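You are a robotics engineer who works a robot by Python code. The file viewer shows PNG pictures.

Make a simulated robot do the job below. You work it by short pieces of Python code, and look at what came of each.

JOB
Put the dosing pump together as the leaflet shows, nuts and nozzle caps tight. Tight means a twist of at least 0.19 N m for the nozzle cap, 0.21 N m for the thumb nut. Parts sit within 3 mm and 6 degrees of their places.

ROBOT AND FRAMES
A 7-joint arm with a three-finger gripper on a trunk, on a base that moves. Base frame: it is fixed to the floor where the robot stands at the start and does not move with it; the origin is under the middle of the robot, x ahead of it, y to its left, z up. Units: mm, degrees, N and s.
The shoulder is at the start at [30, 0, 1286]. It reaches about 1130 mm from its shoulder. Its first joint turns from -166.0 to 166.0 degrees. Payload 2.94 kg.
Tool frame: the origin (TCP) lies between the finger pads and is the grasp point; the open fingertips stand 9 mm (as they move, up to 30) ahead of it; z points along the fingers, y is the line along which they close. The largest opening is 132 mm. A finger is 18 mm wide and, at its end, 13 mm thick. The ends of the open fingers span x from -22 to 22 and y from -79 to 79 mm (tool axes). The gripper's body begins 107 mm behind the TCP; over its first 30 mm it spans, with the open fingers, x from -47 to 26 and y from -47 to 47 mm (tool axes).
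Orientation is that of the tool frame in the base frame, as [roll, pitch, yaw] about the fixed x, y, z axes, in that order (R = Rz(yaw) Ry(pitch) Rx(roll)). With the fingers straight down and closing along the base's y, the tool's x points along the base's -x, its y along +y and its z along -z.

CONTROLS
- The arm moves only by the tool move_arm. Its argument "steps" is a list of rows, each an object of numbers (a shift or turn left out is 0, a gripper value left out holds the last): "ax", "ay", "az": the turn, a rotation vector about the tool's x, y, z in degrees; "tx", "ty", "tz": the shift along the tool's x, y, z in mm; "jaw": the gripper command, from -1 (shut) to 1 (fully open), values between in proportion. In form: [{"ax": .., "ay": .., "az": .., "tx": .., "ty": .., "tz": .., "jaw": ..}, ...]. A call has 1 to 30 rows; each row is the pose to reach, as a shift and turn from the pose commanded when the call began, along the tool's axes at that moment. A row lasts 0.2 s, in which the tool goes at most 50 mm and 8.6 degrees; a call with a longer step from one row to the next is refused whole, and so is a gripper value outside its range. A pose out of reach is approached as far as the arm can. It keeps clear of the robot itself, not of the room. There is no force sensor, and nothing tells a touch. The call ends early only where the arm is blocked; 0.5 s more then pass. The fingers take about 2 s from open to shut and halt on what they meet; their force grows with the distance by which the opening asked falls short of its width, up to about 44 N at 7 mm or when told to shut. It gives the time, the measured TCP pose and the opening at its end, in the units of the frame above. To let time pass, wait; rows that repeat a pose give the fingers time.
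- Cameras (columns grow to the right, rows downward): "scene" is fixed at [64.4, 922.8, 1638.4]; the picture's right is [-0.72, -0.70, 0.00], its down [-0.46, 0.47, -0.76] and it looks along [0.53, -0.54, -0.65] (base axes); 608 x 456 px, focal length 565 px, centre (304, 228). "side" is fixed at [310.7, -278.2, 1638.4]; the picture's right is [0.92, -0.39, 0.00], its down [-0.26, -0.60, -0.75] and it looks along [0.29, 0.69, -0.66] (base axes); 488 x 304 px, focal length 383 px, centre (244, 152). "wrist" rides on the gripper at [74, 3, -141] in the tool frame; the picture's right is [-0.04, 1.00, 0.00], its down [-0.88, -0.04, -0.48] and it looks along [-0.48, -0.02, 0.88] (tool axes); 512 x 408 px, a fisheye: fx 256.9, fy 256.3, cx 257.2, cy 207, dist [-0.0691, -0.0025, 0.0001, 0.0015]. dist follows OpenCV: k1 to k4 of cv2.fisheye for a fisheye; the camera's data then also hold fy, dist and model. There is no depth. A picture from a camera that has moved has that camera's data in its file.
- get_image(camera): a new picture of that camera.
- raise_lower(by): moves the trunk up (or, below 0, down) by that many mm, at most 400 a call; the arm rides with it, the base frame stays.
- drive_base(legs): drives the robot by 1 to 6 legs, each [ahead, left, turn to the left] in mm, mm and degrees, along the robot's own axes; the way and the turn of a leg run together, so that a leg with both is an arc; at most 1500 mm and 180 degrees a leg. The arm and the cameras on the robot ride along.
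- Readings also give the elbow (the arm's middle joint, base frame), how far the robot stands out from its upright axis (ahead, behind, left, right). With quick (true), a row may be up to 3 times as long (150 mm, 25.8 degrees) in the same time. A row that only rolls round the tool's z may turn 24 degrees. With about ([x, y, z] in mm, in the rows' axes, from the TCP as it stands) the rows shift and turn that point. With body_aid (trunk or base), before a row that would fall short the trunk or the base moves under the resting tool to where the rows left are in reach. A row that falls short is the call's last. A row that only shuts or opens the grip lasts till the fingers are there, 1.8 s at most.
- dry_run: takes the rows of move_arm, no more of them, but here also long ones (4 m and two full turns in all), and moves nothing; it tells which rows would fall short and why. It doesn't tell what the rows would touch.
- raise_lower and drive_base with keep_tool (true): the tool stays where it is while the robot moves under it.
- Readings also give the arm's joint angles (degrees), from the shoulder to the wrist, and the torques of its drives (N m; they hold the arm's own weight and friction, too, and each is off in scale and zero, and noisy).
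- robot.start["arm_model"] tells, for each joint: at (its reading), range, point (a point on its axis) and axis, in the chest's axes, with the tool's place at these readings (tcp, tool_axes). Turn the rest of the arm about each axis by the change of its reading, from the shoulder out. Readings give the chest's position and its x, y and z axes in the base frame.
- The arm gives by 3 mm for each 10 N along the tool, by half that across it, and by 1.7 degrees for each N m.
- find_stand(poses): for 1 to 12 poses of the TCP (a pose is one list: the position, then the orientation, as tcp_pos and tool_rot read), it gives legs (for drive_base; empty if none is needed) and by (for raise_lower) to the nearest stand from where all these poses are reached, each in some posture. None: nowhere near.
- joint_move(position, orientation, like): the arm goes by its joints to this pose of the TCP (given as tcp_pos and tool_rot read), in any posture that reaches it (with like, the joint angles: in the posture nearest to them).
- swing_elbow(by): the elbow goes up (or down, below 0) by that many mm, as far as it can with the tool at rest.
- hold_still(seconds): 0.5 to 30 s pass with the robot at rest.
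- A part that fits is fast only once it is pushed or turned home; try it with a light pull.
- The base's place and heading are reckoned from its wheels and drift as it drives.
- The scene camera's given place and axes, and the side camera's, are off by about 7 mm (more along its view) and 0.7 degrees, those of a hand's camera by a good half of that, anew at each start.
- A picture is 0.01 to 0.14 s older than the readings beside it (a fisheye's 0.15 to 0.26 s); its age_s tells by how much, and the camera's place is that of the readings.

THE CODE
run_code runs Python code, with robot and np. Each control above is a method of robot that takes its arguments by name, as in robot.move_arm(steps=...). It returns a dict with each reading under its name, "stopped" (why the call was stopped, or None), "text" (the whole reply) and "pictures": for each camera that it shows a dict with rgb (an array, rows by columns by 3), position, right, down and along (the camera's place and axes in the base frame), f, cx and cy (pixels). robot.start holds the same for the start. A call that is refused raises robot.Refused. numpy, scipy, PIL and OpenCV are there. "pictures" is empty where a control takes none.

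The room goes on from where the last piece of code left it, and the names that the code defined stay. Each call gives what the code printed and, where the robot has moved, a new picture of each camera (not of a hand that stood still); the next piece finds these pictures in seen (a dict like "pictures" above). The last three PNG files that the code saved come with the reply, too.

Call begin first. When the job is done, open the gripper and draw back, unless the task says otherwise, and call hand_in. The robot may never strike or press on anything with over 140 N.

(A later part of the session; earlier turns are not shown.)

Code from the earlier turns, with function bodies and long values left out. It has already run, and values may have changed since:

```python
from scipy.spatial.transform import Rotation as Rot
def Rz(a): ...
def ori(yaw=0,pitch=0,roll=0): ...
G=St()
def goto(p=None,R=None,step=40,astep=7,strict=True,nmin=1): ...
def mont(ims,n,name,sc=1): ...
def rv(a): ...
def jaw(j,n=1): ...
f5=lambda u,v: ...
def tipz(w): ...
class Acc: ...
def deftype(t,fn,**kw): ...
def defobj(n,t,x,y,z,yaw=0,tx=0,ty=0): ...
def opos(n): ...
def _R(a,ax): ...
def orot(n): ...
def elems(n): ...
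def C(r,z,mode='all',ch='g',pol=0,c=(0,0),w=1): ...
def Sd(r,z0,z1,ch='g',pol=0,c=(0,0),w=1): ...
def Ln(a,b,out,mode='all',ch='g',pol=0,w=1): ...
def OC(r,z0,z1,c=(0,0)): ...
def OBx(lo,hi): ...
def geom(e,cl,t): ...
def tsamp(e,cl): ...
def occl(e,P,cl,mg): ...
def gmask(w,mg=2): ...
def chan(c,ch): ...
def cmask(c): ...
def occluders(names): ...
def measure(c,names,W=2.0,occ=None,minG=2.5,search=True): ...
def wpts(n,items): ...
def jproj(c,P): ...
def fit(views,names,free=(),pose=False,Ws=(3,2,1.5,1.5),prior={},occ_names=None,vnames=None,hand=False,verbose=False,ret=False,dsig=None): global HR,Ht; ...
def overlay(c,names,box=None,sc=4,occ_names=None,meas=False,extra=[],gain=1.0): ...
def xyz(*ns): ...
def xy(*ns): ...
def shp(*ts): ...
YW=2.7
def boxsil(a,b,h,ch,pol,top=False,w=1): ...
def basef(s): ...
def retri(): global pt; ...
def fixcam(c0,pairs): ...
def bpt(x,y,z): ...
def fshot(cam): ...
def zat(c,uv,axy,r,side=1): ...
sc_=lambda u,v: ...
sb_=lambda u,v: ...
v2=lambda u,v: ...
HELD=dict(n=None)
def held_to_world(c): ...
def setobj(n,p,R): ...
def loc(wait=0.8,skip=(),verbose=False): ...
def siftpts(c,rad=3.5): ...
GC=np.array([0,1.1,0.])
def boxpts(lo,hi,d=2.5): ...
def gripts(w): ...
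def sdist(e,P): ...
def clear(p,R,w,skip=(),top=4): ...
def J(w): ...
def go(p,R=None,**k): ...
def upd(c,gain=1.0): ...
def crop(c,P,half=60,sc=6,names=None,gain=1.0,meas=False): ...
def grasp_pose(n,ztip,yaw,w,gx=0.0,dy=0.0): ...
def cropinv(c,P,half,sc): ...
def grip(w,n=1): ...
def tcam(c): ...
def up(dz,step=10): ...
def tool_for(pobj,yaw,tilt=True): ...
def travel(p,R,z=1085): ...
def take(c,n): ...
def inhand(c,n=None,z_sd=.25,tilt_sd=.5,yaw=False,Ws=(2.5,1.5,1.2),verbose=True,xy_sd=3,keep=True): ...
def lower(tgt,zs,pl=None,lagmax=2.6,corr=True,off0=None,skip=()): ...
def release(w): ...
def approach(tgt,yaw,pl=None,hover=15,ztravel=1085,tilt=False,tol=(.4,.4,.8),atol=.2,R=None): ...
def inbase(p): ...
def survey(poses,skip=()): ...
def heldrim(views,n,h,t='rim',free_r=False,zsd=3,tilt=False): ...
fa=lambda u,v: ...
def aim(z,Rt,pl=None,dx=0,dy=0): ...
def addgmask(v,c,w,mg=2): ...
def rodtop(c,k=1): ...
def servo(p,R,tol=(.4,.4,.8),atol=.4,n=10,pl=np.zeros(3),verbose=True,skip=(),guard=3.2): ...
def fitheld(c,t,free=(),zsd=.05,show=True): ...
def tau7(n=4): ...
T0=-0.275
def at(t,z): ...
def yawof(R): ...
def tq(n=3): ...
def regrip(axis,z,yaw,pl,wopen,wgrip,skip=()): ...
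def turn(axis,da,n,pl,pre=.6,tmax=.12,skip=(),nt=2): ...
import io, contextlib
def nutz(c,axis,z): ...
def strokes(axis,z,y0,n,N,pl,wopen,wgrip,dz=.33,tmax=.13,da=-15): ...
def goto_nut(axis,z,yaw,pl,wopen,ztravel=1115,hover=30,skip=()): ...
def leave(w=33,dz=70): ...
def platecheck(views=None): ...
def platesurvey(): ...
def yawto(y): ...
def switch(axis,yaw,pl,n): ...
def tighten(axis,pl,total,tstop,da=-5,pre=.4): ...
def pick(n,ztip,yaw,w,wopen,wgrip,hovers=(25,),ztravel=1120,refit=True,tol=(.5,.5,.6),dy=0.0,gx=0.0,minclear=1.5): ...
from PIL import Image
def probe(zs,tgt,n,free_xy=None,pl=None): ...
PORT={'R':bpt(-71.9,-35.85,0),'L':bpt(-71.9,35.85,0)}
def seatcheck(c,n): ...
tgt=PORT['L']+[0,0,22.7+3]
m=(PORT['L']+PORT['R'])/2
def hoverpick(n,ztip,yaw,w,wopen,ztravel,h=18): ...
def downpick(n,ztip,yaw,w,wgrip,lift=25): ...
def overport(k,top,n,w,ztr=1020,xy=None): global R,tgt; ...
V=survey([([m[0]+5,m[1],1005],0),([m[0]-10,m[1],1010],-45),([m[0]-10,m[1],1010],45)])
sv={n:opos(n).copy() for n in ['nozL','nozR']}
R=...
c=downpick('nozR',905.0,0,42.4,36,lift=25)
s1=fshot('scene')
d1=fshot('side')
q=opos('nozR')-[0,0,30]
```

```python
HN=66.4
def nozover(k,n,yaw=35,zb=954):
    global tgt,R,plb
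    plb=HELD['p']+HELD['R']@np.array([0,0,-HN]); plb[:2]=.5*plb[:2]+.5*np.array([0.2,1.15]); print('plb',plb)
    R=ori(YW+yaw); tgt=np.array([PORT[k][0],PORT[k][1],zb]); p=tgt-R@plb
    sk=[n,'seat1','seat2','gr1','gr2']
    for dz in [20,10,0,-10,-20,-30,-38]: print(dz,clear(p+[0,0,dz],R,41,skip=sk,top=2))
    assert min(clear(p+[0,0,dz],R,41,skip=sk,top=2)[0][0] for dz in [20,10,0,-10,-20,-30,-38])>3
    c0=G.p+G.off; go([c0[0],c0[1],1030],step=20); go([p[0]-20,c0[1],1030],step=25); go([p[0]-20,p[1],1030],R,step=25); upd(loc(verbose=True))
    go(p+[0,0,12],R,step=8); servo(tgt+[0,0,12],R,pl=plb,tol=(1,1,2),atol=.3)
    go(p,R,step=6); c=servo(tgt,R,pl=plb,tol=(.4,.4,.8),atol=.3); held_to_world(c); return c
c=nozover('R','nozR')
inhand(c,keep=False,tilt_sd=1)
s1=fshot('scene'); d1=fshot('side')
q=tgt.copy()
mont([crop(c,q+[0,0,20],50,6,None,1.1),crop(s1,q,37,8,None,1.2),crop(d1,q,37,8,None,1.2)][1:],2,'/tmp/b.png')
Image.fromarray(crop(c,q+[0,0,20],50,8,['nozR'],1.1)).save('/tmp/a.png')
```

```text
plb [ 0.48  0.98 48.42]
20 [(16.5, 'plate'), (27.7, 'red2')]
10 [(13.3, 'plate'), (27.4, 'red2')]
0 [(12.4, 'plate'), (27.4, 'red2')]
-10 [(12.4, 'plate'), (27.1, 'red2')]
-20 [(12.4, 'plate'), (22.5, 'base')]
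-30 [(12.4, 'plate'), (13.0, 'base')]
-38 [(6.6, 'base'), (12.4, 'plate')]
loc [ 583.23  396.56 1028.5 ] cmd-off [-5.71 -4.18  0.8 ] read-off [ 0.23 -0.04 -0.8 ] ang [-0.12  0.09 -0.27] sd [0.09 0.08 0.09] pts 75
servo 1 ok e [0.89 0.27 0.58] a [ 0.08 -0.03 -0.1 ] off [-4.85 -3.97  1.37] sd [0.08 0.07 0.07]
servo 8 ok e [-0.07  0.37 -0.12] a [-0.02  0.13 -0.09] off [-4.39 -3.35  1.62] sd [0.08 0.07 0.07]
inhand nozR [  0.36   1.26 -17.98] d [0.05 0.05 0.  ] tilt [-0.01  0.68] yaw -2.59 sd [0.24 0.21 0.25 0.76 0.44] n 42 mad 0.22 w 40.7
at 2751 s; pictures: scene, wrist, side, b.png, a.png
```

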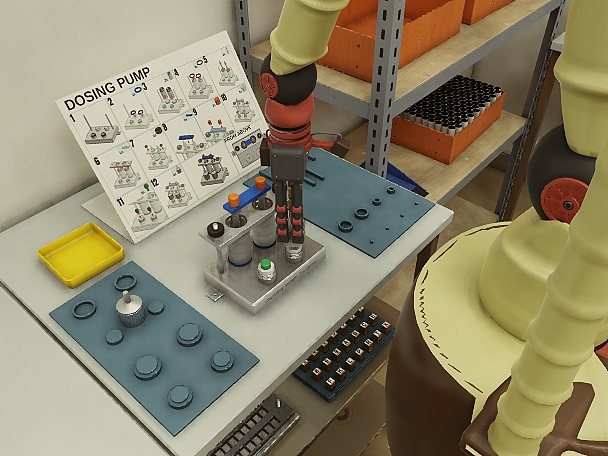

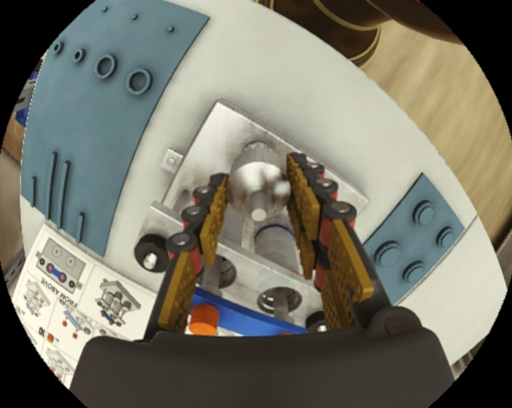

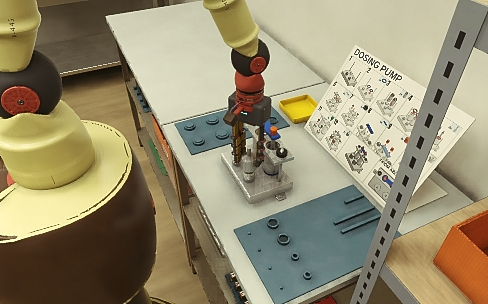

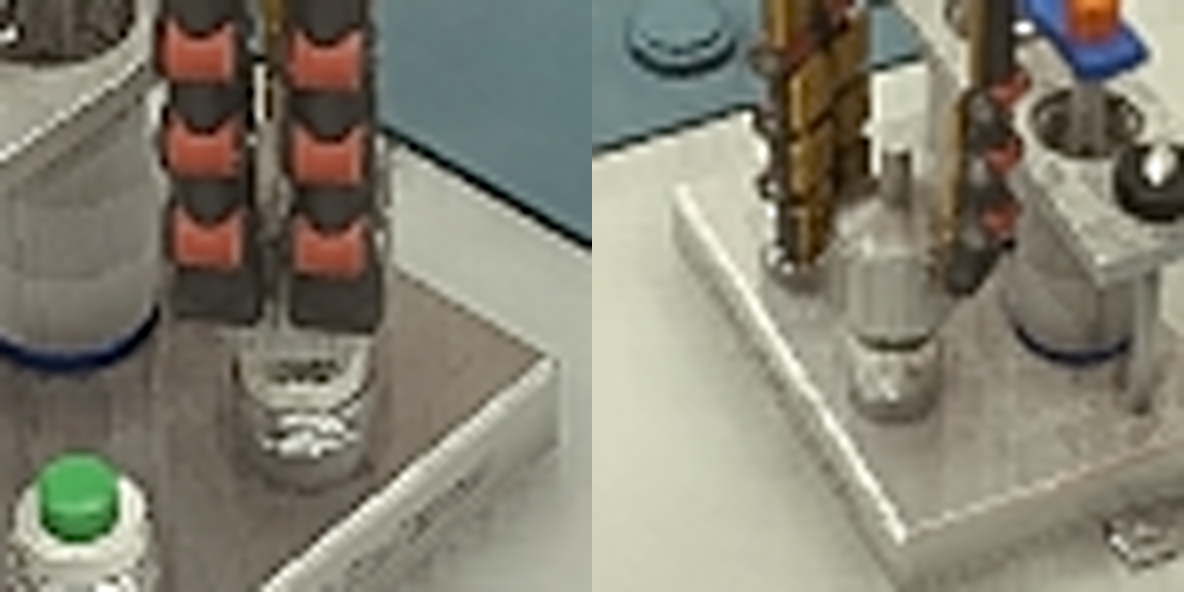

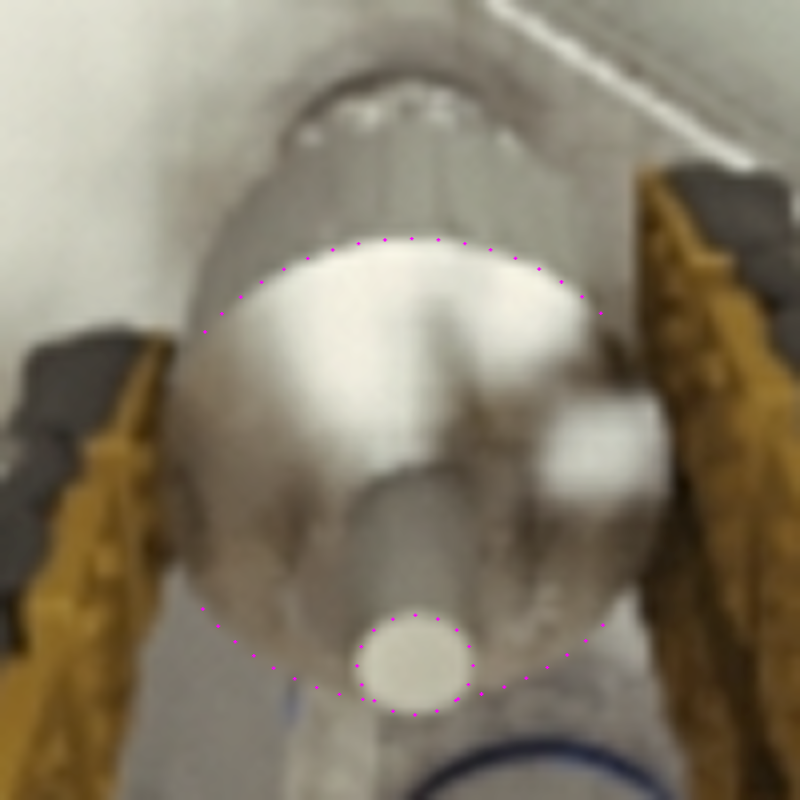

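```python
ok=lower(tgt,[950,946,943,940.5,938,935,932.5,930.5,928.5,926.5,924.5,922.5,920.5,918.5],pl=plb,lagmax=2.2)
c=G.c; held_to_world(c); inhand(c,keep=False,tilt_sd=1,z_sd=1)
s1=fshot('scene'); d1=fshot('side')
mont([crop(s1,PORT['R'],37,8,None,1.2),crop(d1,PORT['R'],37,8,None,1.2)],2,'/tmp/b.png')
```

```text
z 950.0 -> 949.00 lag -1.00 exy [-0.12  0.17] offxy [-4.45 -3.3 ] ang [-0.04  0.19 -0.06] tau [-28.44, -19.79, -8.27] w 40.7
z 946.0 -> 945.08 lag -0.92 exy [-0.19 -0.02] offxy [-4.51 -3.36] ang [-0.05  0.21 -0.06] tau [-29.33, -19.51, -8.22] w 40.7
z 943.0 -> 942.38 lag -0.62 exy [ 0.63 -1.35] offxy [-3.84 -4.69] ang [-0.05  0.19 -0.06] tau [-29.19, -19.72, -7.96] w 40.7
z 940.5 -> 940.25 lag -0.25 exy [-0.44 -1.07] offxy [-4.46 -5.36] ang [-0.06  0.2  -0.06] tau [-28.82, -19.74, -7.88] w 40.7
z 938.0 -> 937.74 lag -0.26 exy [-0.32  0.31] offxy [-4.65 -4.73] ang [-0.05  0.19 -0.06] tau [-29.09, -19.45, -7.58] w 40.7
z 935.0 -> 934.65 lag -0.35 exy [ 0.09 -0.34] offxy [-4.46 -5.15] ang [-0.06  0.2  -0.06] tau [-28.69, -19.46, -7.49] w 40.7
z 932.5 -> 932.00 lag -0.50 exy [ 0.61 -0.02] offxy [-3.93 -5.07] ang [-0.05  0.2  -0.06] tau [-29.41, -19.41, -7.93] w 40.7
z 930.5 -> 929.79 lag -0.71 exy [-0.49  0.25] offxy [-4.61 -4.82] ang [-0.04  0.2  -0.06] tau [-28.68, -19.79, -7.52] w 40.7
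z 928.5 -> 928.61 lag 0.12 exy [-0.07  0.31] offxy [-4.54 -4.54] ang [-0.09  0.19 -0.05] tau [-29.16, -19.58, -7.81] w 40.7
z 926.5 -> 927.10 lag 0.60 exy [ 0.12 -0.13] offxy [-4.34 -4.74] ang [-0.12  0.21 -0.07] tau [-27.62, -18.1, -7.12] w 40.7
z 924.5 -> 927.10 lag 2.60 exy [ 0.1  -0.14] offxy [-4.34 -4.75] ang [-0.11  0.22 -0.07] tau [-25.54, -17.19, -7.48] w 40.7
contact
inhand nozR [  0.87   1.15 -17.62] d [ 0.55 -0.05  0.36] tilt [-0.03 -0.29] yaw -2.59 sd [0.45 0.2  0.77 0.54 0.42] n 41 mad 0.17 w 40.7
at 2766 s; pictures: scene, wrist, side, b.png
```

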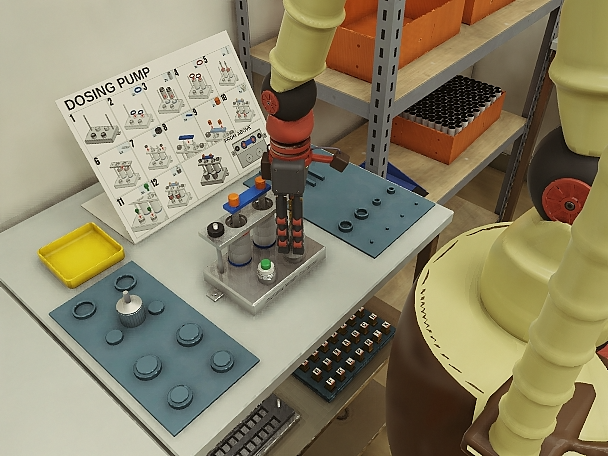

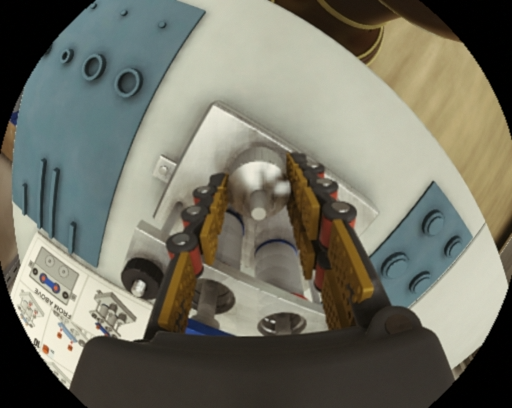

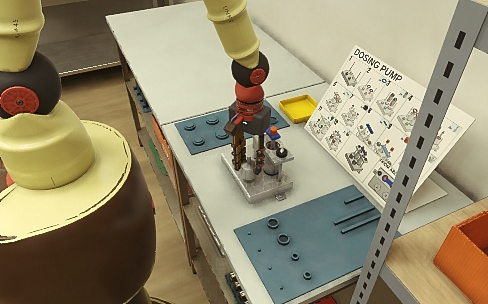

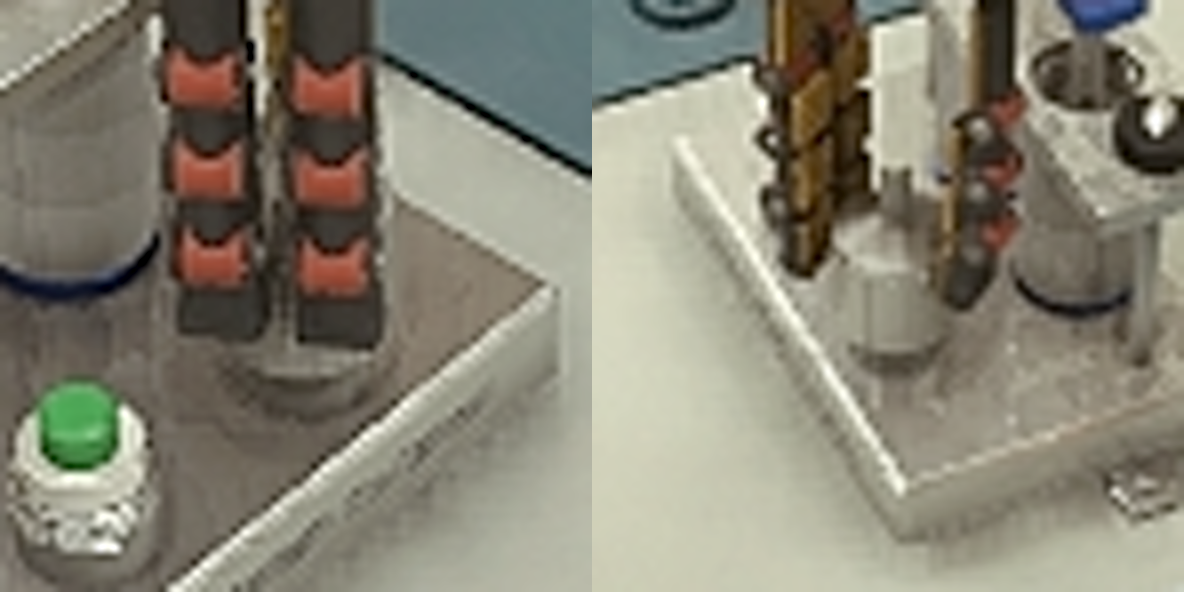

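```python
axis=PORT['R'].copy()
G.free=np.array([-4.45,-4.8,G.off0-0.4]); G.afree=G.aoff.copy(); print(G.free,G.afree)
hit=turn(axis,-11,5,plb,pre=1.2,tmax=.15)
tgt=np.array([axis[0],axis[1],927.])
G.off0=G.free[2]
zc=(G.c['P']+G.c['R']@plb)[2]
O=probe([zc+1.5,zc+3,zc+0.],tgt,'nozR',pl=plb)
```

```text
[-4.45 -4.8   1.22] [-0.06  0.2  -0.06]
  yaw 23.9 z 926.99 exy [ 0.19 -0.24] dev [ 0.16 -0.14  1.09] az -0.09 T 0.05 tau [-1.13, -27.92, -18.96, -7.83] w 40.7
  yaw 13.1 z 926.96 exy [ 0.24 -0.32] dev [ 0.12 -0.24  1.16] az 0.18 T 0.06 tau [0.18, -26.61, -17.97, -6.99] w 40.7
  yaw 2.1 z 926.87 exy [ 0.32 -0.44] dev [ 0.06 -0.33  1.12] az 0.17 T 0.05 tau [0.67, -26.74, -18.12, -7.82] w 40.7
  yaw -9.0 z 926.78 exy [ 0.29 -0.47] dev [ 0.03 -0.35  1.12] az 0.03 T 0.02 tau [0.14, -27.65, -18.23, -7.21] w 40.7
  yaw -19.9 z 926.90 exy [ 0.29 -0.37] dev [ 0.27 -0.24  1.32] az 0.13 T 0.02 tau [-0.11, -28.02, -18.93, -7.08] w 40.7
z 928.4 -> 926.89 lag -1.52 exy [ 0.28 -0.4 ] offxy [-4.   -5.32] tau [-31.39, -20.56, -7.69] w 40.7
z 929.9 -> 926.90 lag -3.00 exy [ 0.29 -0.41] offxy [-3.79 -5.59] tau [-31.6, -21.3, -7.1] w 40.7
z 926.9 -> 926.89 lag -0.01 exy [ 0.3  -0.41] offxy [-3.58 -5.88] tau [-29.28, -19.19, -5.98] w 40.7
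at 2784 s; pictures: scene, wrist, side
```

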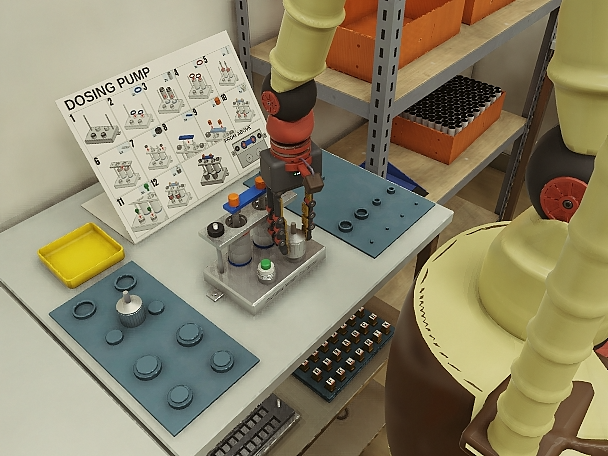

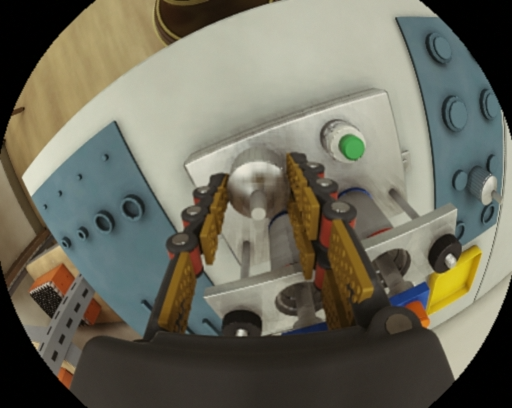

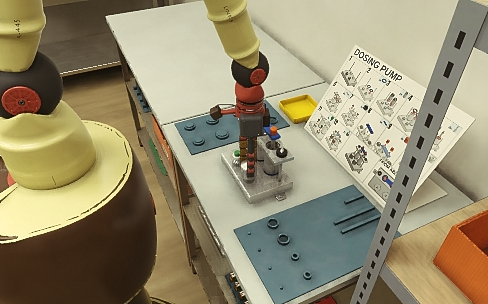

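```python
HELD['n']=None
def capz(c,n,axis,z):
    setobj(n,np.array([axis[0],axis[1],z]),np.eye(3)); fit([c],[n],[n+':z'],occ_names=[n],Ws=(2.5,1.5,1.2)); return opos(n)[2]
CAPLOG={'nozR':[55.],'nozL':[]}
def capstrokes(n,axis,N,y0=42,ns=4,da=-15,wopen=51,wgrip=36,tmax=.14,pre=.6):
    for k in range(N):
        buf=io.StringIO()
        with contextlib.redirect_stdout(buf):
            c=regrip(axis,G.zcap,y0,plb,wopen,wgrip); zt=capz(G.copen,n,axis,G.zcap+HN); za=(c['P']+c['R']@plb)[2]; ya=yawof(c['R']); hit=turn(axis,da,ns,plb,tmax=tmax,pre=pre)
        sank=za-(G.c['P']+G.c['R']@plb)[2]; CAPLOG[n].append(ya-yawof(G.c['R']))
        L=buf.getvalue().split('\n'); q=G.c['P']+G.c['R']@plb
        print('ok' if G.ok else 'NOK','tipz %.2f'%zt,'za %.1f sank %.2f'%(za,sank),'exy',q[:2]-axis[:2],'T',[l.split(' T ')[1].split()[0] for l in L[1:] if ' T ' in l],'w',G.c['w'],'total %.0f'%sum(CAPLOG[n]))
        G.zcap=.6*G.zcap+.4*np.clip(zt-HN,G.zcap-1.5,G.zcap+1.5)-.3
        if hit: print('\n'.join(L)); return True
    return False
for y_ in [42,-18]:
    R=ori(YW+y_); print(clear(np.array([axis[0],axis[1],926.9])-R@plb,R,51,skip=['nozR','seat2','gr1']))
G.zcap=926.9
hit=capstrokes('nozR',axis,6)
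```

```text
[(5.9, 'plate'), (16.5, 'seat1'), (18.2, 'base'), (20.9, 'gr2')]
[(8.6, 'plate'), (16.7, 'seat1'), (18.2, 'base'), (20.5, 'red2')]
ok tipz 992.34 za 926.7 sank 0.29 exy [ 0.15 -0.24] T ['0.03', '0.07', '0.05', '0.07'] w 40.8 total 115
ok tipz 991.70 za 926.7 sank 0.23 exy [ 0.93 -0.51] T ['0.00', '0.03', '0.05', '0.03'] w 40.7 total 175
ok tipz 991.50 za 925.3 sank 0.34 exy [-0.19 -0.24] T ['0.07', '-0.04', '0.03', '0.03'] w 40.8 total 235
ok tipz 991.80 za 925.5 sank 0.35 exy [ 0.4  -0.36] T ['0.06', '0.05', '-0.01', '0.05'] w 40.7 total 295
ok tipz 991.22 za 924.1 sank 0.32 exy [ 0.07 -0.13] T ['0.00', '0.07', '0.08', '0.02'] w 40.9 total 355
ok tipz 990.88 za 924.1 sank 0.15 exy [ 0.69 -0.53] T ['0.02', '0.04', '0.02', '0.04'] w 40.6 total 414
at 2910 s; pictures: scene, wrist, side
```

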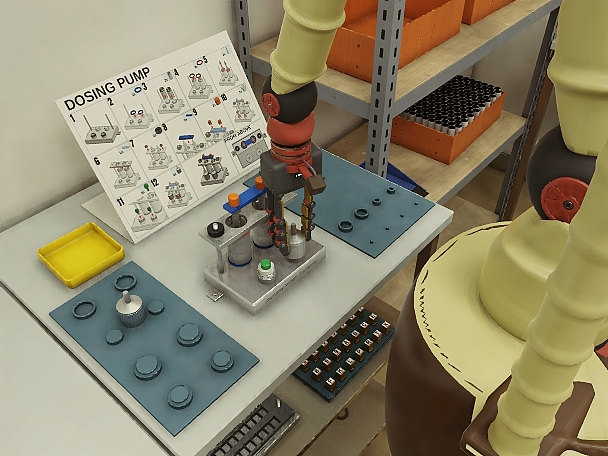

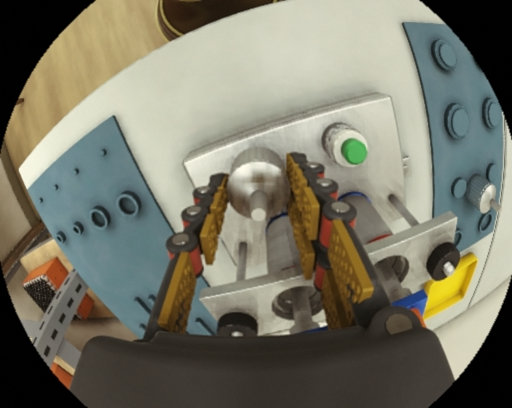

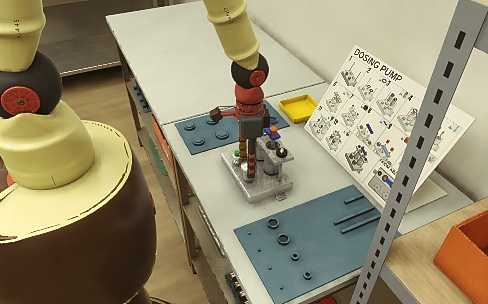

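```python
def turn(axis,da,n,pl,pre=.6,tmax=.12,skip=(),nt=2):
    for i in range(n):
        c=G.c; R1=Rz(da)@G.R; q=c['P']+c['R']@pl; Rt=Rz(da)@rv(G.afree)@G.R
        p=np.array([axis[0],axis[1],q[2]-pre])-Rt@pl-G.free
        goto(p,R1,astep=4); ti=G.last['joint torques'][6]-T0; c=loc(skip=skip); t=c['tau'][6]-T0; q=c['P']+c['R']@pl
        print('  yaw %.1f z %.2f'%(yawof(c['R']),q[2]),'exy',q[:2]-axis[:2],'dev',c['P']-G.p-G.free,'az %.2f'%Rot.from_matrix(c['R']@G.R.T).as_rotvec(degrees=True)[2],'T %.2f/%.2f'%(ti,t),'tau',c['tau'][:4],'w',c['w'])
        if ti>tmax+.05 or (ti+t)/2>tmax: return True
    return False
hit=capstrokes('nozR',axis,10,tmax=.15)
```

```text
ok tipz 990.24 za 924.2 sank 0.34 exy [ 0.63 -0.57] T ['-0.02/0.03', '-0.04/-0.04', '0.08/-0.01', '-0.01/0.10'] w 41.2 total 474
ok tipz 990.30 za 923.5 sank 0.33 exy [ 0.65 -0.43] T ['-0.04/0.01', '-0.01/0.08', '0.11/0.12', '-0.08/0.01'] w 40.7 total 534
ok tipz 990.05 za 923.8 sank 0.38 exy [ 0.51 -0.49] T ['0.06/0.06', '0.06/-0.01', '0.10/0.12', '-0.01/0.08'] w 40.9 total 594
ok tipz 989.33 za 922.5 sank 0.17 exy [ 0.1  -0.25] T ['-0.02/0.11', '-0.02/-0.04', '0.06/0.04', '0.05/0.06'] w 40.5 total 654
ok tipz 989.10 za 923.0 sank 0.42 exy [ 1.18 -0.65] T ['-0.01/-0.04', '-0.04/0.07', '0.07/0.10', '0.02/0.02'] w 40.8 total 714
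ok tipz 989.10 za 922.0 sank 0.34 exy [ 0.49 -0.59] T ['0.04/0.07', '0.03/0.07', '-0.20/-0.02', '0.08/0.07'] w 40.9 total 774
ok tipz 988.84 za 922.2 sank 0.34 exy [ 0.36 -0.44] T ['0.02/0.02', '0.08/-0.01', '0.05/0.08', '0.08/0.04'] w 40.7 total 834
ok tipz 988.68 za 921.8 sank 0.37 exy [-0.33 -0.2 ] T ['-0.07/-0.10', '0.05/0.06', '0.06/0.15', '-0.01/0.05'] w 40.6 total 893
ok tipz 988.34 za 921.8 sank 0.53 exy [ 0.18 -0.42] T ['-0.05/-0.01', '0.02/-0.04', '-0.01/-0.08', '0.06/0.04'] w 40.6 total 953
ok tipz 987.68 za 921.5 sank 0.44 exy [-0.22 -0.38] T ['-0.05/0.08', '0.14/0.03', '0.01/0.06', '0.11/0.08'] w 41.1 total 1013
at 3103 s; pictures: scene, wrist, side
```

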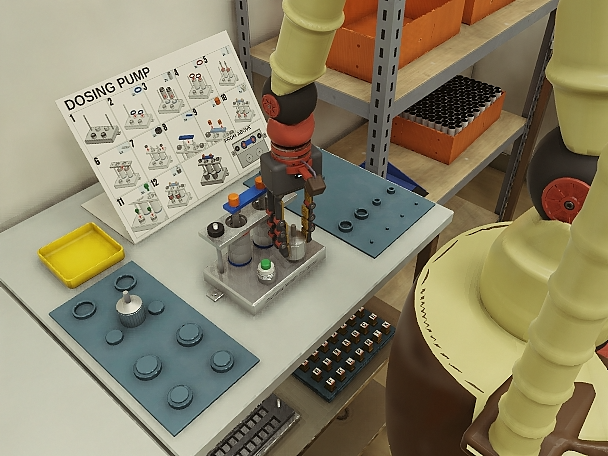

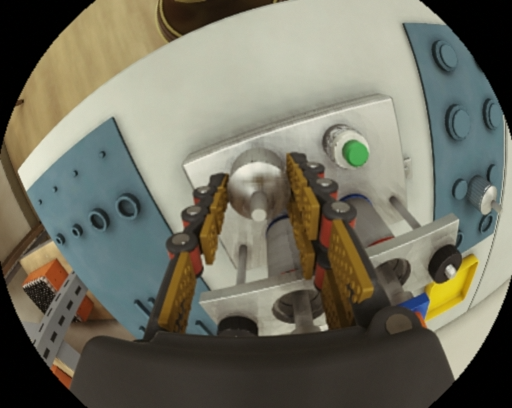

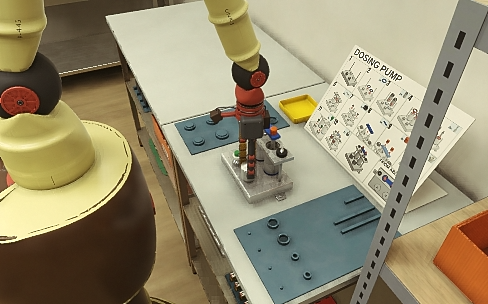

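```python
hit=capstrokes('nozR',axis,12,tmax=.17)
```

```text
ok tipz 987.59 za 921.3 sank 0.30 exy [ 0.12 -0.42] T ['0.12/0.07', '0.10/0.12', '0.09/0.12', '0.34/0.27'] w 40.9 total 1073
regrip True free [-3.82 -4.1   1.54] end [-4.35 -4.33  0.81] z 921.33 exy [ 0.15 -0.16] w 40.9
  yaw 27.6 z 921.16 exy [ 0.21 -0.26] dev [0.04 0.03 0.43] az 0.18 T 0.12/0.07 tau [0.99, -28.48, -19.14, -7.74] w 40.9
  yaw 12.6 z 920.99 exy [ 0.16 -0.5 ] dev [-0.12 -0.26  0.44] az 0.17 T 0.10/0.12 tau [2.41, -26.68, -17.66, -7.46] w 40.9
  yaw -2.3 z 920.85 exy [ 0.06 -0.5 ] dev [-0.08 -0.22  0.47] az 0.24 T 0.09/0.12 tau [2.04, -26.17, -17.31, -6.85] w 40.9
  yaw -17.2 z 921.03 exy [ 0.12 -0.42] dev [-0.08 -0.08  0.79] az 0.35 T 0.34/0.27 tau [2.18, -27.32, -18.09, -7.31] w 40.9
at 3118 s; pictures: scene, wrist, side
```

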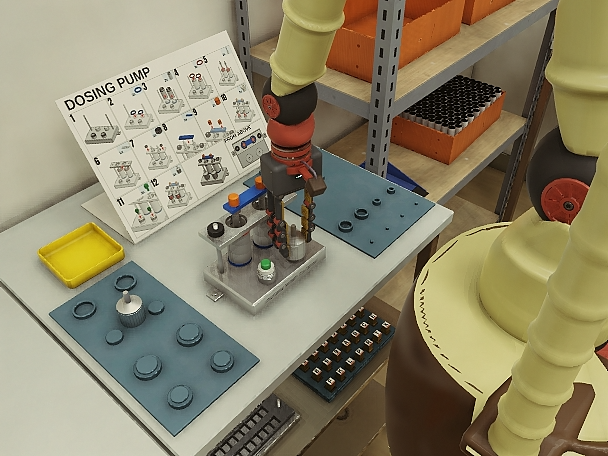

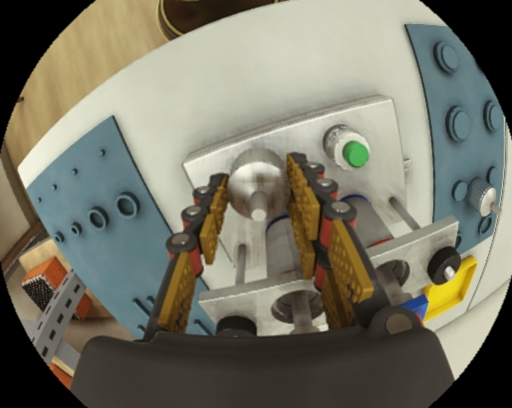

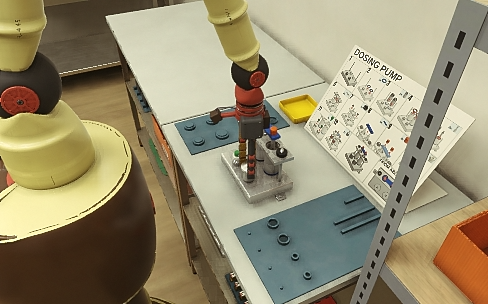

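```python
c=regrip(axis,921.0,35,plb,51,33); print('tipz',capz(G.copen,'nozR',axis,987.3))
def snug(axis,pl,total,tstop,da=-3,pre=.4):
    c=G.c; z=(c['P']+c['R']@pl)[2]-pre; done=0
    while done<total:
        R1=Rz(da)@G.R; Rt=rv(G.afree)@R1; goto(np.array([axis[0],axis[1],z])-Rt@pl-G.free,R1,astep=5); ti=G.last['joint torques'][6]-T0; done+=abs(da)
        c=loc(); q=c['P']+c['R']@pl; t=c['tau'][6]-T0
        print('  yaw %.1f'%yawof(c['R']),'T %.2f rest %.2f'%(ti,t),'az %.2f'%Rot.from_matrix(c['R']@G.R.T).as_rotvec(degrees=True)[2],'z %.2f'%q[2],'exy',q[:2]-axis[:2],'w',c['w'])
        if (ti+t)/2>tstop or ti>tstop+.12: return True
    return False
print(snug(axis,plb,45,.45))
```

```text
regrip True free [-3.81 -4.72  0.9 ] end [-4.27 -4.77  0.65] z 921.89 exy [0.74 0.26] w 41.2
tipz 987.316087645168
  yaw 32.8 T 0.29 rest 0.31 az 0.62 z 921.89 exy [ 0.57 -0.05] w 41.2
  yaw 29.7 T 0.29 rest 0.30 az 0.55 z 921.93 exy [-0.1  -0.69] w 40.9
  yaw 26.7 T 0.40 rest 0.39 az 0.56 z 921.83 exy [-0.4  -0.75] w 40.9
  yaw 23.7 T 0.29 rest 0.36 az 0.56 z 921.82 exy [-0.73 -0.91] w 40.9
  yaw 20.8 T 0.45 rest 0.44 az 0.62 z 921.70 exy [-0.98 -0.93] w 40.9
  yaw 17.7 T 0.51 rest 0.48 az 0.49 z 921.74 exy [-1.36 -0.97] w 40.9
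True
at 3133 s; pictures: scene, wrist, side
```

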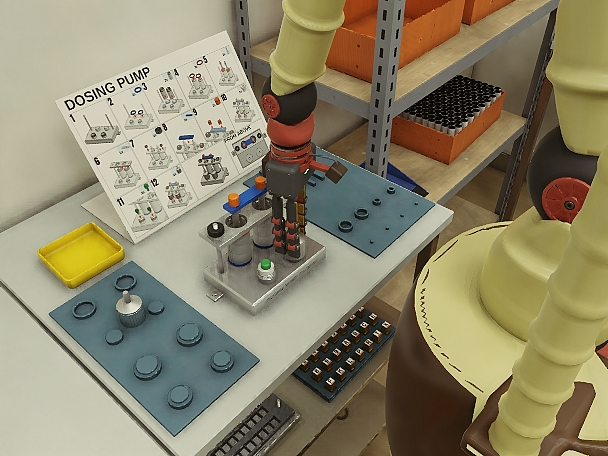

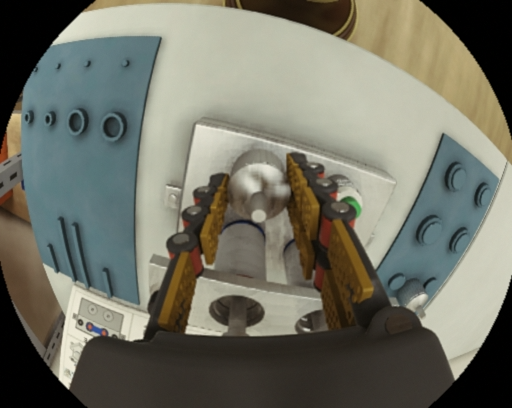

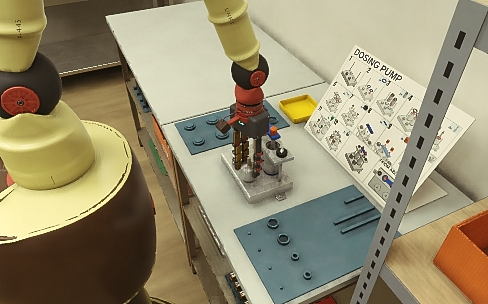

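```python
jaw(J(52)); c=loc(); zt=capz(c,'nozR',axis,987.3); print('tipz',zt, 'free T',tq(4))
up(15,5); up(50,15); c=loc(); upd(c)
fit([c],['nozR'],xy('nozR'),occ_names=['nozR'],verbose=1); print(inbase(opos('nozR')))
setobj('nozR',np.array([axis[0],axis[1],zt]),np.eye(3))
im=crop(c,opos('nozR')-[0,0,30],50,6,['nozR'],1.1)
c0=G.p+G.off; go([c0[0]-20,c0[1],1045],ori(YW),step=20); go([c0[0]-20,670,1045],step=30)
c=hoverpick('nozL',905.0,0,42.4,56,1045,h=30)
mont([im,crop(c,opos('nozL')-[0,0,30],50,6,['nozL'],1.2)],2,'/tmp/a.png')
```

```text
tipz 987.9210156442618 free T 0.01100000000000001
nozR    x=602.93(0.23) y=396.14(0.20) n 45 mad 0.21 
[-72.07 -36.24  76.91]
clear [(12.8, 'disc1'), (12.8, 'disc2'), (20.0, 'mats'), (37.6, 'fixL')]
loc [714.43 674.71 973.3 ] cmd-off [-1.64 -4.64  0.21] read-off [-0.17 -0.19 -1.3 ] ang [-0.    0.11 -0.22] sd [0.09 0.07 0.1 ] pts 46
loc [711.54 674.99 966.38] cmd-off [-3.24 -5.12  2.6 ] read-off [ 0.64 -0.71  0.28] ang [-0.02  0.19 -0.21] sd [0.09 0.06 0.1 ] pts 35
servo 3 ok e [-0.43  0.37 -0.15] a [-0.01  0.09 -0.01] off [-4.37 -4.74  2.3 ] sd [0.09 0.06 0.1 ]
refit [ 0.03 -0.02  0.  ] tp-P [ 0.5   0.67 -0.14]
at 3155 s; pictures: scene, wrist, side, a.png
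```

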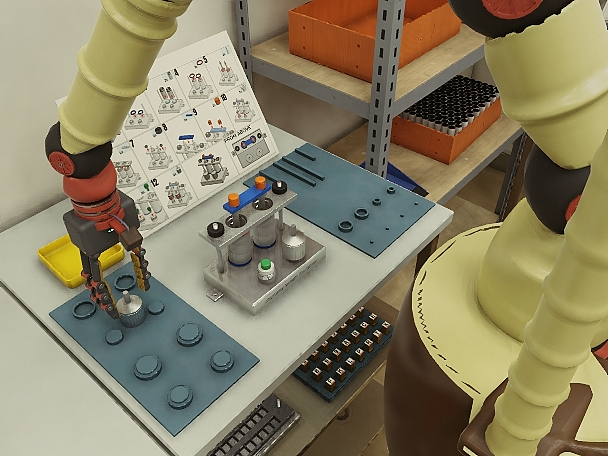

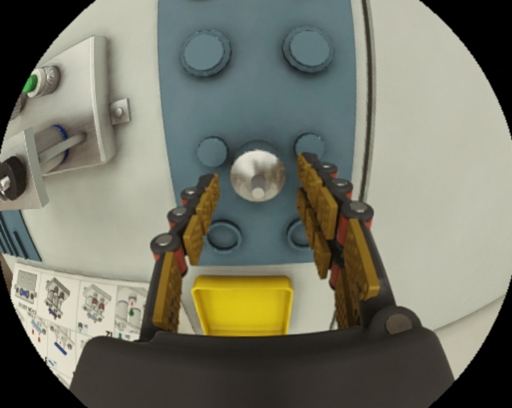

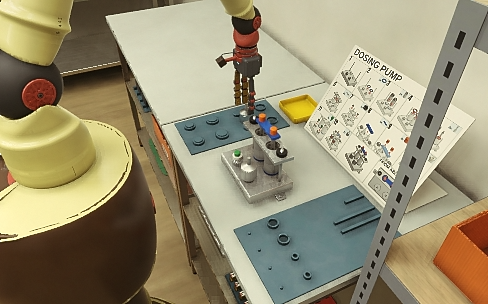

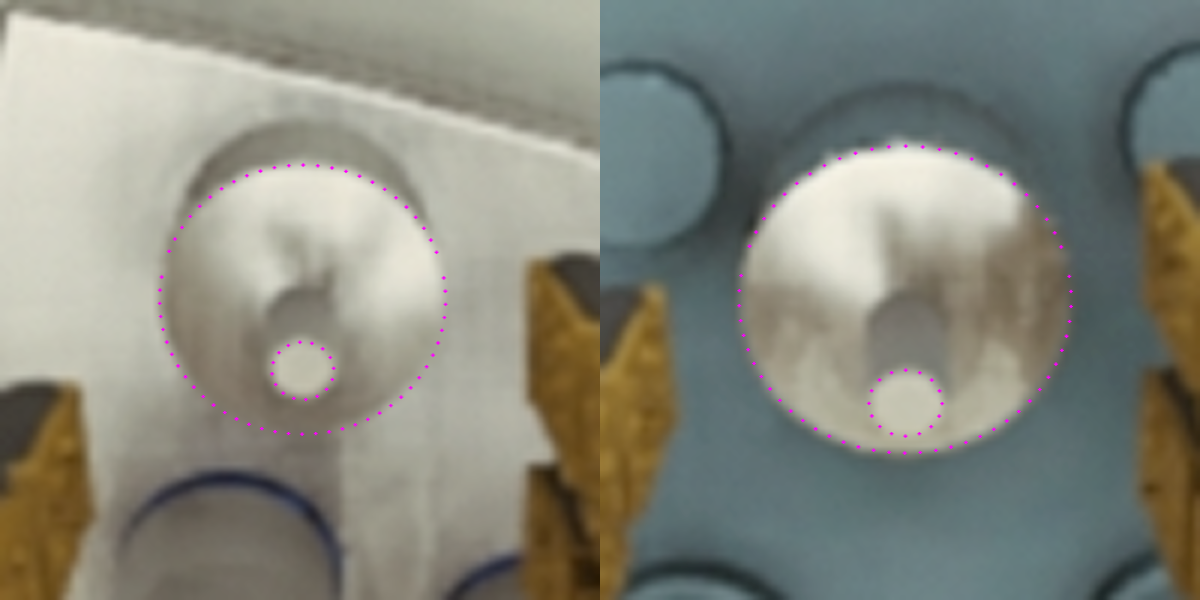

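```python
c=downpick('nozL',905.0,0,42.4,36,lift=25)
im=crop(c,opos('nozL')-[0,0,30],50,6,['nozL'],1.2)
assert abs(c['w']-40.7)<1
c=nozover('L','nozL')
inhand(c,keep=False,tilt_sd=1)
s1=fshot('scene'); d1=fshot('side')
mont([crop(s1,tgt,37,8,None,1.2),crop(d1,tgt,37,8,None,1.2)],2,'/tmp/b.png')
mont([im,crop(c,tgt+[0,0,20],50,6,['nozL'],1.1)],2,'/tmp/a.png')
```

```text
servo 3 ok e [-0.4  -0.19  0.4 ] a [-0.01  0.09 -0.01] off [-4.68 -5.1   1.91] sd [0.09 0.05 0.09]
tp-P [-0.16  0.74 -0.99]
expected [ -0.31   1.56 -17.26] w 41.1
inhand nozL [ -0.26   1.59 -17.25] d [0.05 0.03 0.01] tilt [-0.44  0.22] yaw -2.68 sd [0.22 0.18 0.24 0.3  0.28] n 55 mad 0.10 w 41.1
inhand nozL [ -0.26   1.62 -17.24] d [0.05 0.06 0.02] tilt [-0.48  0.22] yaw -2.68 sd [0.24 0.2  0.24 0.36 0.33] n 55 mad 0.13 w 41.1
plb [ 0.1   1.1  49.15]
20 [(17.5, 'plate'), (24.0, 'red1')]
10 [(14.5, 'plate'), (23.6, 'red1')]
0 [(13.4, 'plate'), (23.6, 'red1')]
-10 [(13.4, 'plate'), (20.4, 'nozR')]
-20 [(13.4, 'plate'), (19.8, 'nozR')]
-30 [(13.4, 'plate'), (13.7, 'base')]
-38 [(7.1, 'base'), (13.4, 'plate')]
loc [ 579.16  466.42 1028.45] cmd-off [-6.07 -6.03  0.36] read-off [ 0.56 -1.38 -0.55] ang [ 0.21  0.26 -0.34] sd [0.08 0.08 0.07] pts 89
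servo 2 ok e [-0.24  0.83  0.51] a [-0.27 -0.21 -0.09] off [-4.29 -4.96  2.72] sd [0.07 0.07 0.07]
servo 2 ok e [ 0.09 -0.17  0.02] a [ 0.04  0.16 -0.09] off [-3.59 -5.01  1.93] sd [0.07 0.06 0.07]
inhand nozL [ -0.24   1.61 -17.27] d [ 0.01 -0.01 -0.03] tilt [-0.29 -0.28] yaw -2.68 sd [0.25 0.2  0.25 0.78 0.53] n 36 mad 0.12 w 41.1
at 3178 s; pictures: scene, wrist, side, b.png, a.png
```

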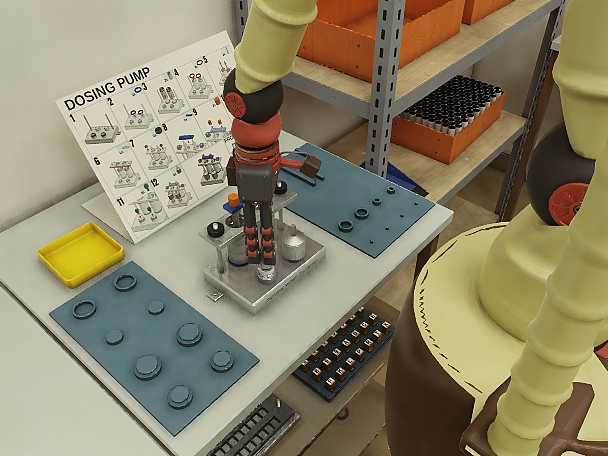

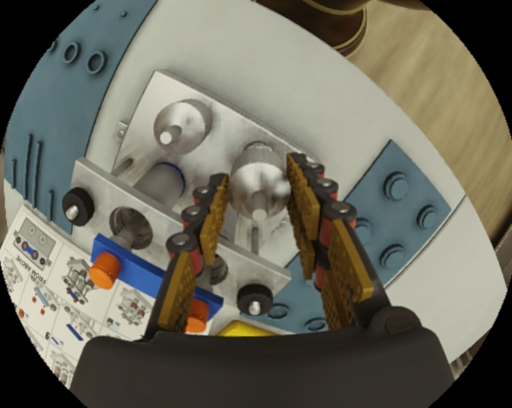

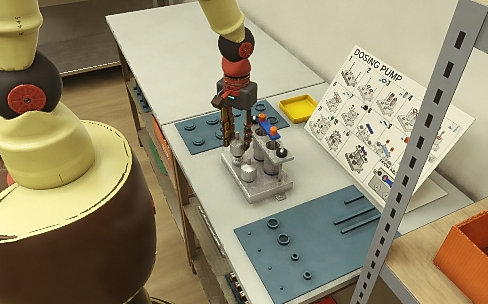

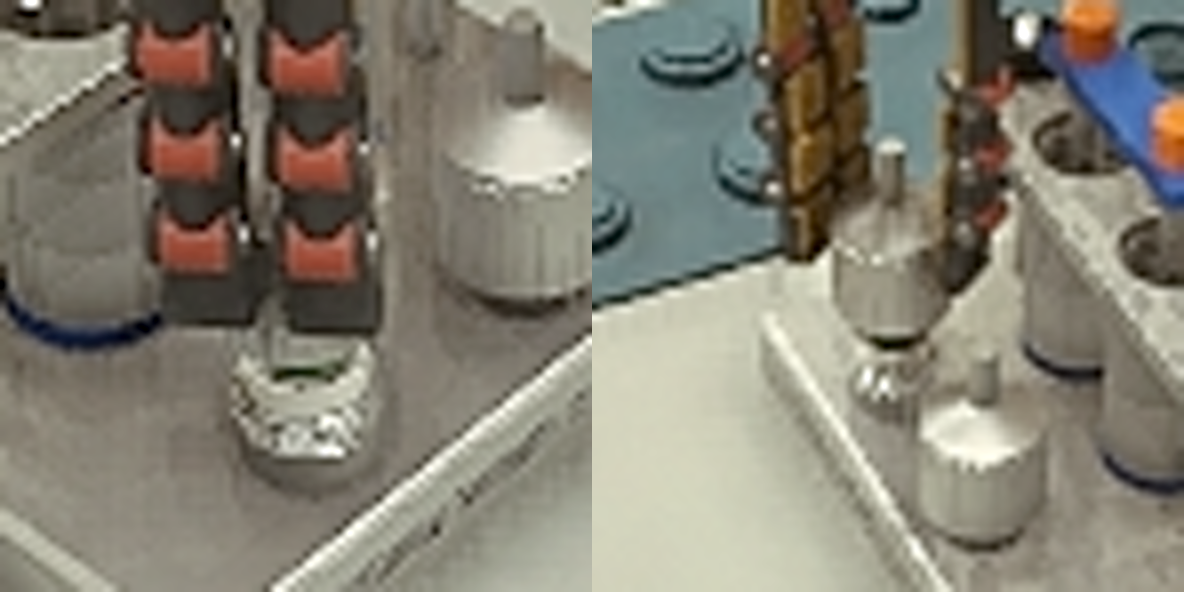

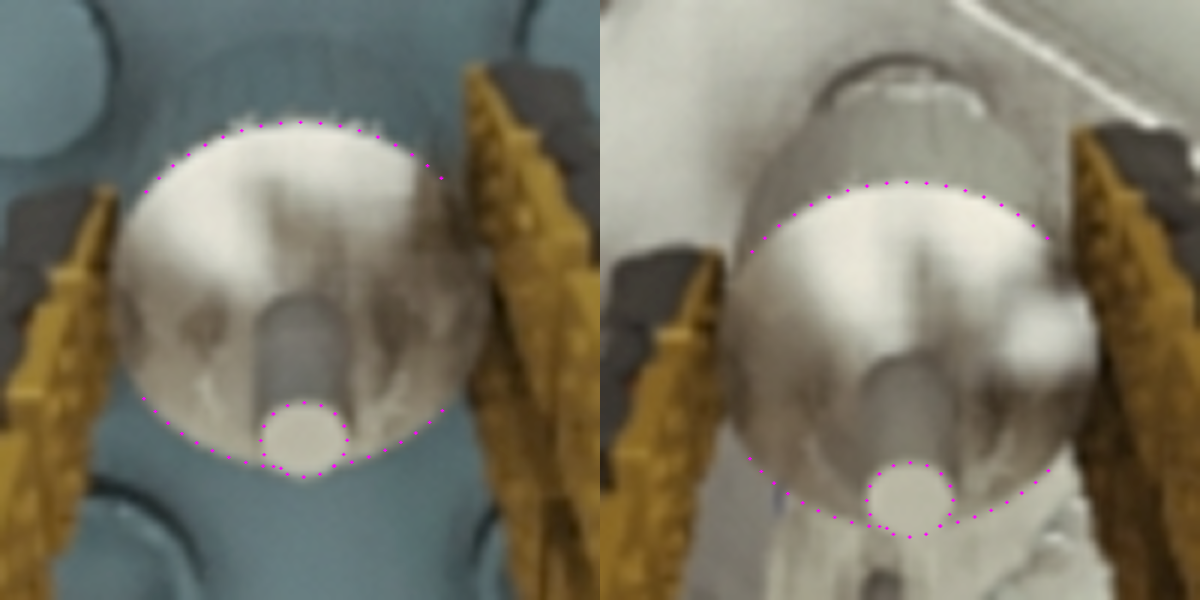

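```python
ok=lower(tgt,[950,946,943,940.5,938,935,932.5,930.5,928.5,926.5,924.5,922.5],pl=plb,lagmax=2.2)
c=G.c; held_to_world(c); inhand(c,keep=False,tilt_sd=1,z_sd=1)
axis=PORT['L'].copy()
for y_ in [42,30,10,0,-10,-18]:
    R=ori(YW+y_); print(y_,clear(np.array([axis[0],axis[1],921])-R@plb,R,51,skip=['nozL','seat1','gr2','seat2','gr1'],top=2))
```

```text
z 950.0 -> 949.72 lag -0.28 exy [-0.28 -0.38] offxy [-3.99 -5.36] ang [ 0.    0.18 -0.12] tau [-29.0, -19.94, -8.09] w 41.1
z 946.0 -> 945.66 lag -0.34 exy [-0.32  0.19] offxy [-4.21 -5.04] ang [-0.01  0.2  -0.12] tau [-28.29, -20.1, -8.54] w 41.1
z 943.0 -> 942.47 lag -0.53 exy [-0.41 -0.06] offxy [-4.52 -5.17] ang [ 0.    0.2  -0.12] tau [-29.18, -20.33, -7.77] w 41.1
z 940.5 -> 939.87 lag -0.63 exy [-0.19 -0.06] offxy [-4.61 -5.16] ang [-0.01  0.17 -0.13] tau [-29.58, -19.29, -7.41] w 41.1
z 938.0 -> 937.22 lag -0.78 exy [0.26 0.32] offxy [-4.3  -4.77] ang [-0.01  0.17 -0.13] tau [-28.94, -19.9, -7.9] w 41.1
z 935.0 -> 934.17 lag -0.83 exy [-0.57 -0.58] offxy [-4.94 -5.44] ang [-0.02  0.18 -0.14] tau [-29.53, -19.57, -7.83] w 41.1
z 932.5 -> 931.87 lag -0.63 exy [-0.2  -0.31] offxy [-4.97 -5.6 ] ang [-0.    0.17 -0.13] tau [-29.55, -19.72, -7.93] w 41.1
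z 930.5 -> 929.64 lag -0.86 exy [0.12 0.02] offxy [-4.8  -5.47] ang [-0.01  0.17 -0.13] tau [-29.5, -19.73, -7.65] w 41.1
z 928.5 -> 928.37 lag -0.13 exy [0.27 0.14] offxy [-4.62 -5.34] ang [-0.02  0.2  -0.12] tau [-29.21, -20.29, -8.17] w 41.1
z 926.5 -> 926.78 lag 0.28 exy [-0.13 -0.16] offxy [-4.86 -5.66] ang [-0.01  0.16 -0.15] tau [-28.54, -19.01, -8.12] w 41.1
z 924.5 -> 926.75 lag 2.25 exy [-0.12 -0.19] offxy [-4.88 -5.82] ang [ 0.02  0.14 -0.15] tau [-26.82, -17.81, -6.62] w 41.1
contact
inhand nozL [ -0.13   1.53 -17.1 ] d [ 0.13 -0.09  0.15] tilt [-0.16 -0.16] yaw -2.68 sd [0.49 0.21 0.87 0.81 0.68] n 34 mad 0.15 w 41.1
42 [(6.9, 'plate'), (14.3, 'base')]
30 [(11.8, 'nozR'), (13.4, 'plate')]
10 [(6.7, 'nozR'), (14.3, 'base')]
0 [(7.3, 'nozR'), (14.4, 'base')]
-10 [(6.7, 'nozR'), (14.4, 'base')]
-18 [(7.3, 'nozR'), (9.8, 'plate')]
at 3193 s; pictures: scene, wrist, side
```

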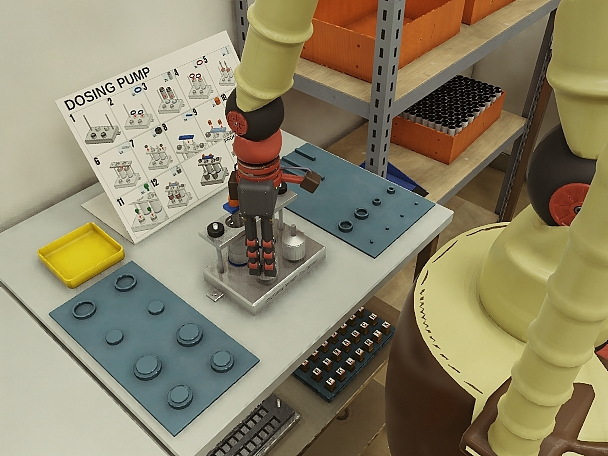

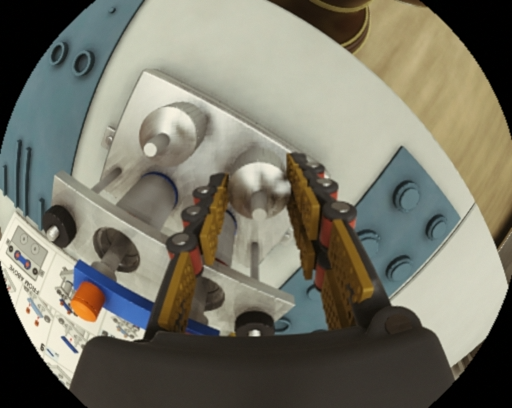

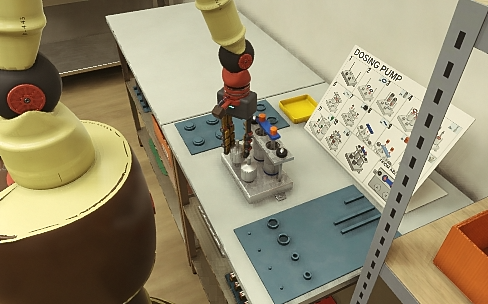

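```python
G.free=np.array([-4.7,-5.3,G.off0-0.6]); G.afree=G.aoff.copy()
hit=turn(axis,-10.6,5,plb,pre=1.2,tmax=.17)
tgt=np.array([axis[0],axis[1],927.]); G.off0=G.free[2]
zc=(G.c['P']+G.c['R']@plb)[2]
O=probe([zc+1.5,zc+3,zc+0.],tgt,'nozL',pl=plb)
```

```text
yaw 24.4 z 926.61 exy [-0.08 -0.03] dev [-0.33 -0.12  1.06] az -0.03 T 0.04/0.10 tau [0.12, -27.22, -16.63, -5.56] w 41.1
  yaw 13.9 z 926.59 exy [-0.15 -0.01] dev [-0.44 -0.07  1.18] az 0.09 T -0.01/-0.01 tau [0.78, -27.33, -18.86, -7.97] w 41.1
  yaw 3.4 z 926.44 exy [-0.11 -0.01] dev [-0.2  -0.01  1.05] az 0.15 T 0.08/-0.01 tau [0.85, -29.33, -20.39, -8.8] w 41.1
  yaw -7.4 z 926.34 exy [-0.19 -0.11] dev [-0.31 -0.15  1.11] az -0.07 T -0.05/0.01 tau [0.75, -30.05, -20.81, -9.09] w 41.1
  yaw -18.1 z 926.26 exy [-0.22 -0.14] dev [-0.31 -0.2   1.11] az -0.08 T 0.03/-0.02 tau [-0.11, -27.36, -17.44, -6.41] w 41.1
z 927.8 -> 926.29 lag -1.47 exy [-0.22 -0.15] offxy [-5.15 -5.43] tau [-31.43, -20.35, -7.06] w 41.1
z 929.3 -> 926.30 lag -2.96 exy [-0.25 -0.16] offxy [-5.37 -5.47] tau [-31.71, -20.97, -7.03] w 41.1
z 926.3 -> 926.31 lag 0.05 exy [-0.27 -0.18] offxy [-5.56 -5.61] tau [-29.41, -19.96, -8.65] w 41.1
at 3205 s; pictures: scene, wrist, side
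```

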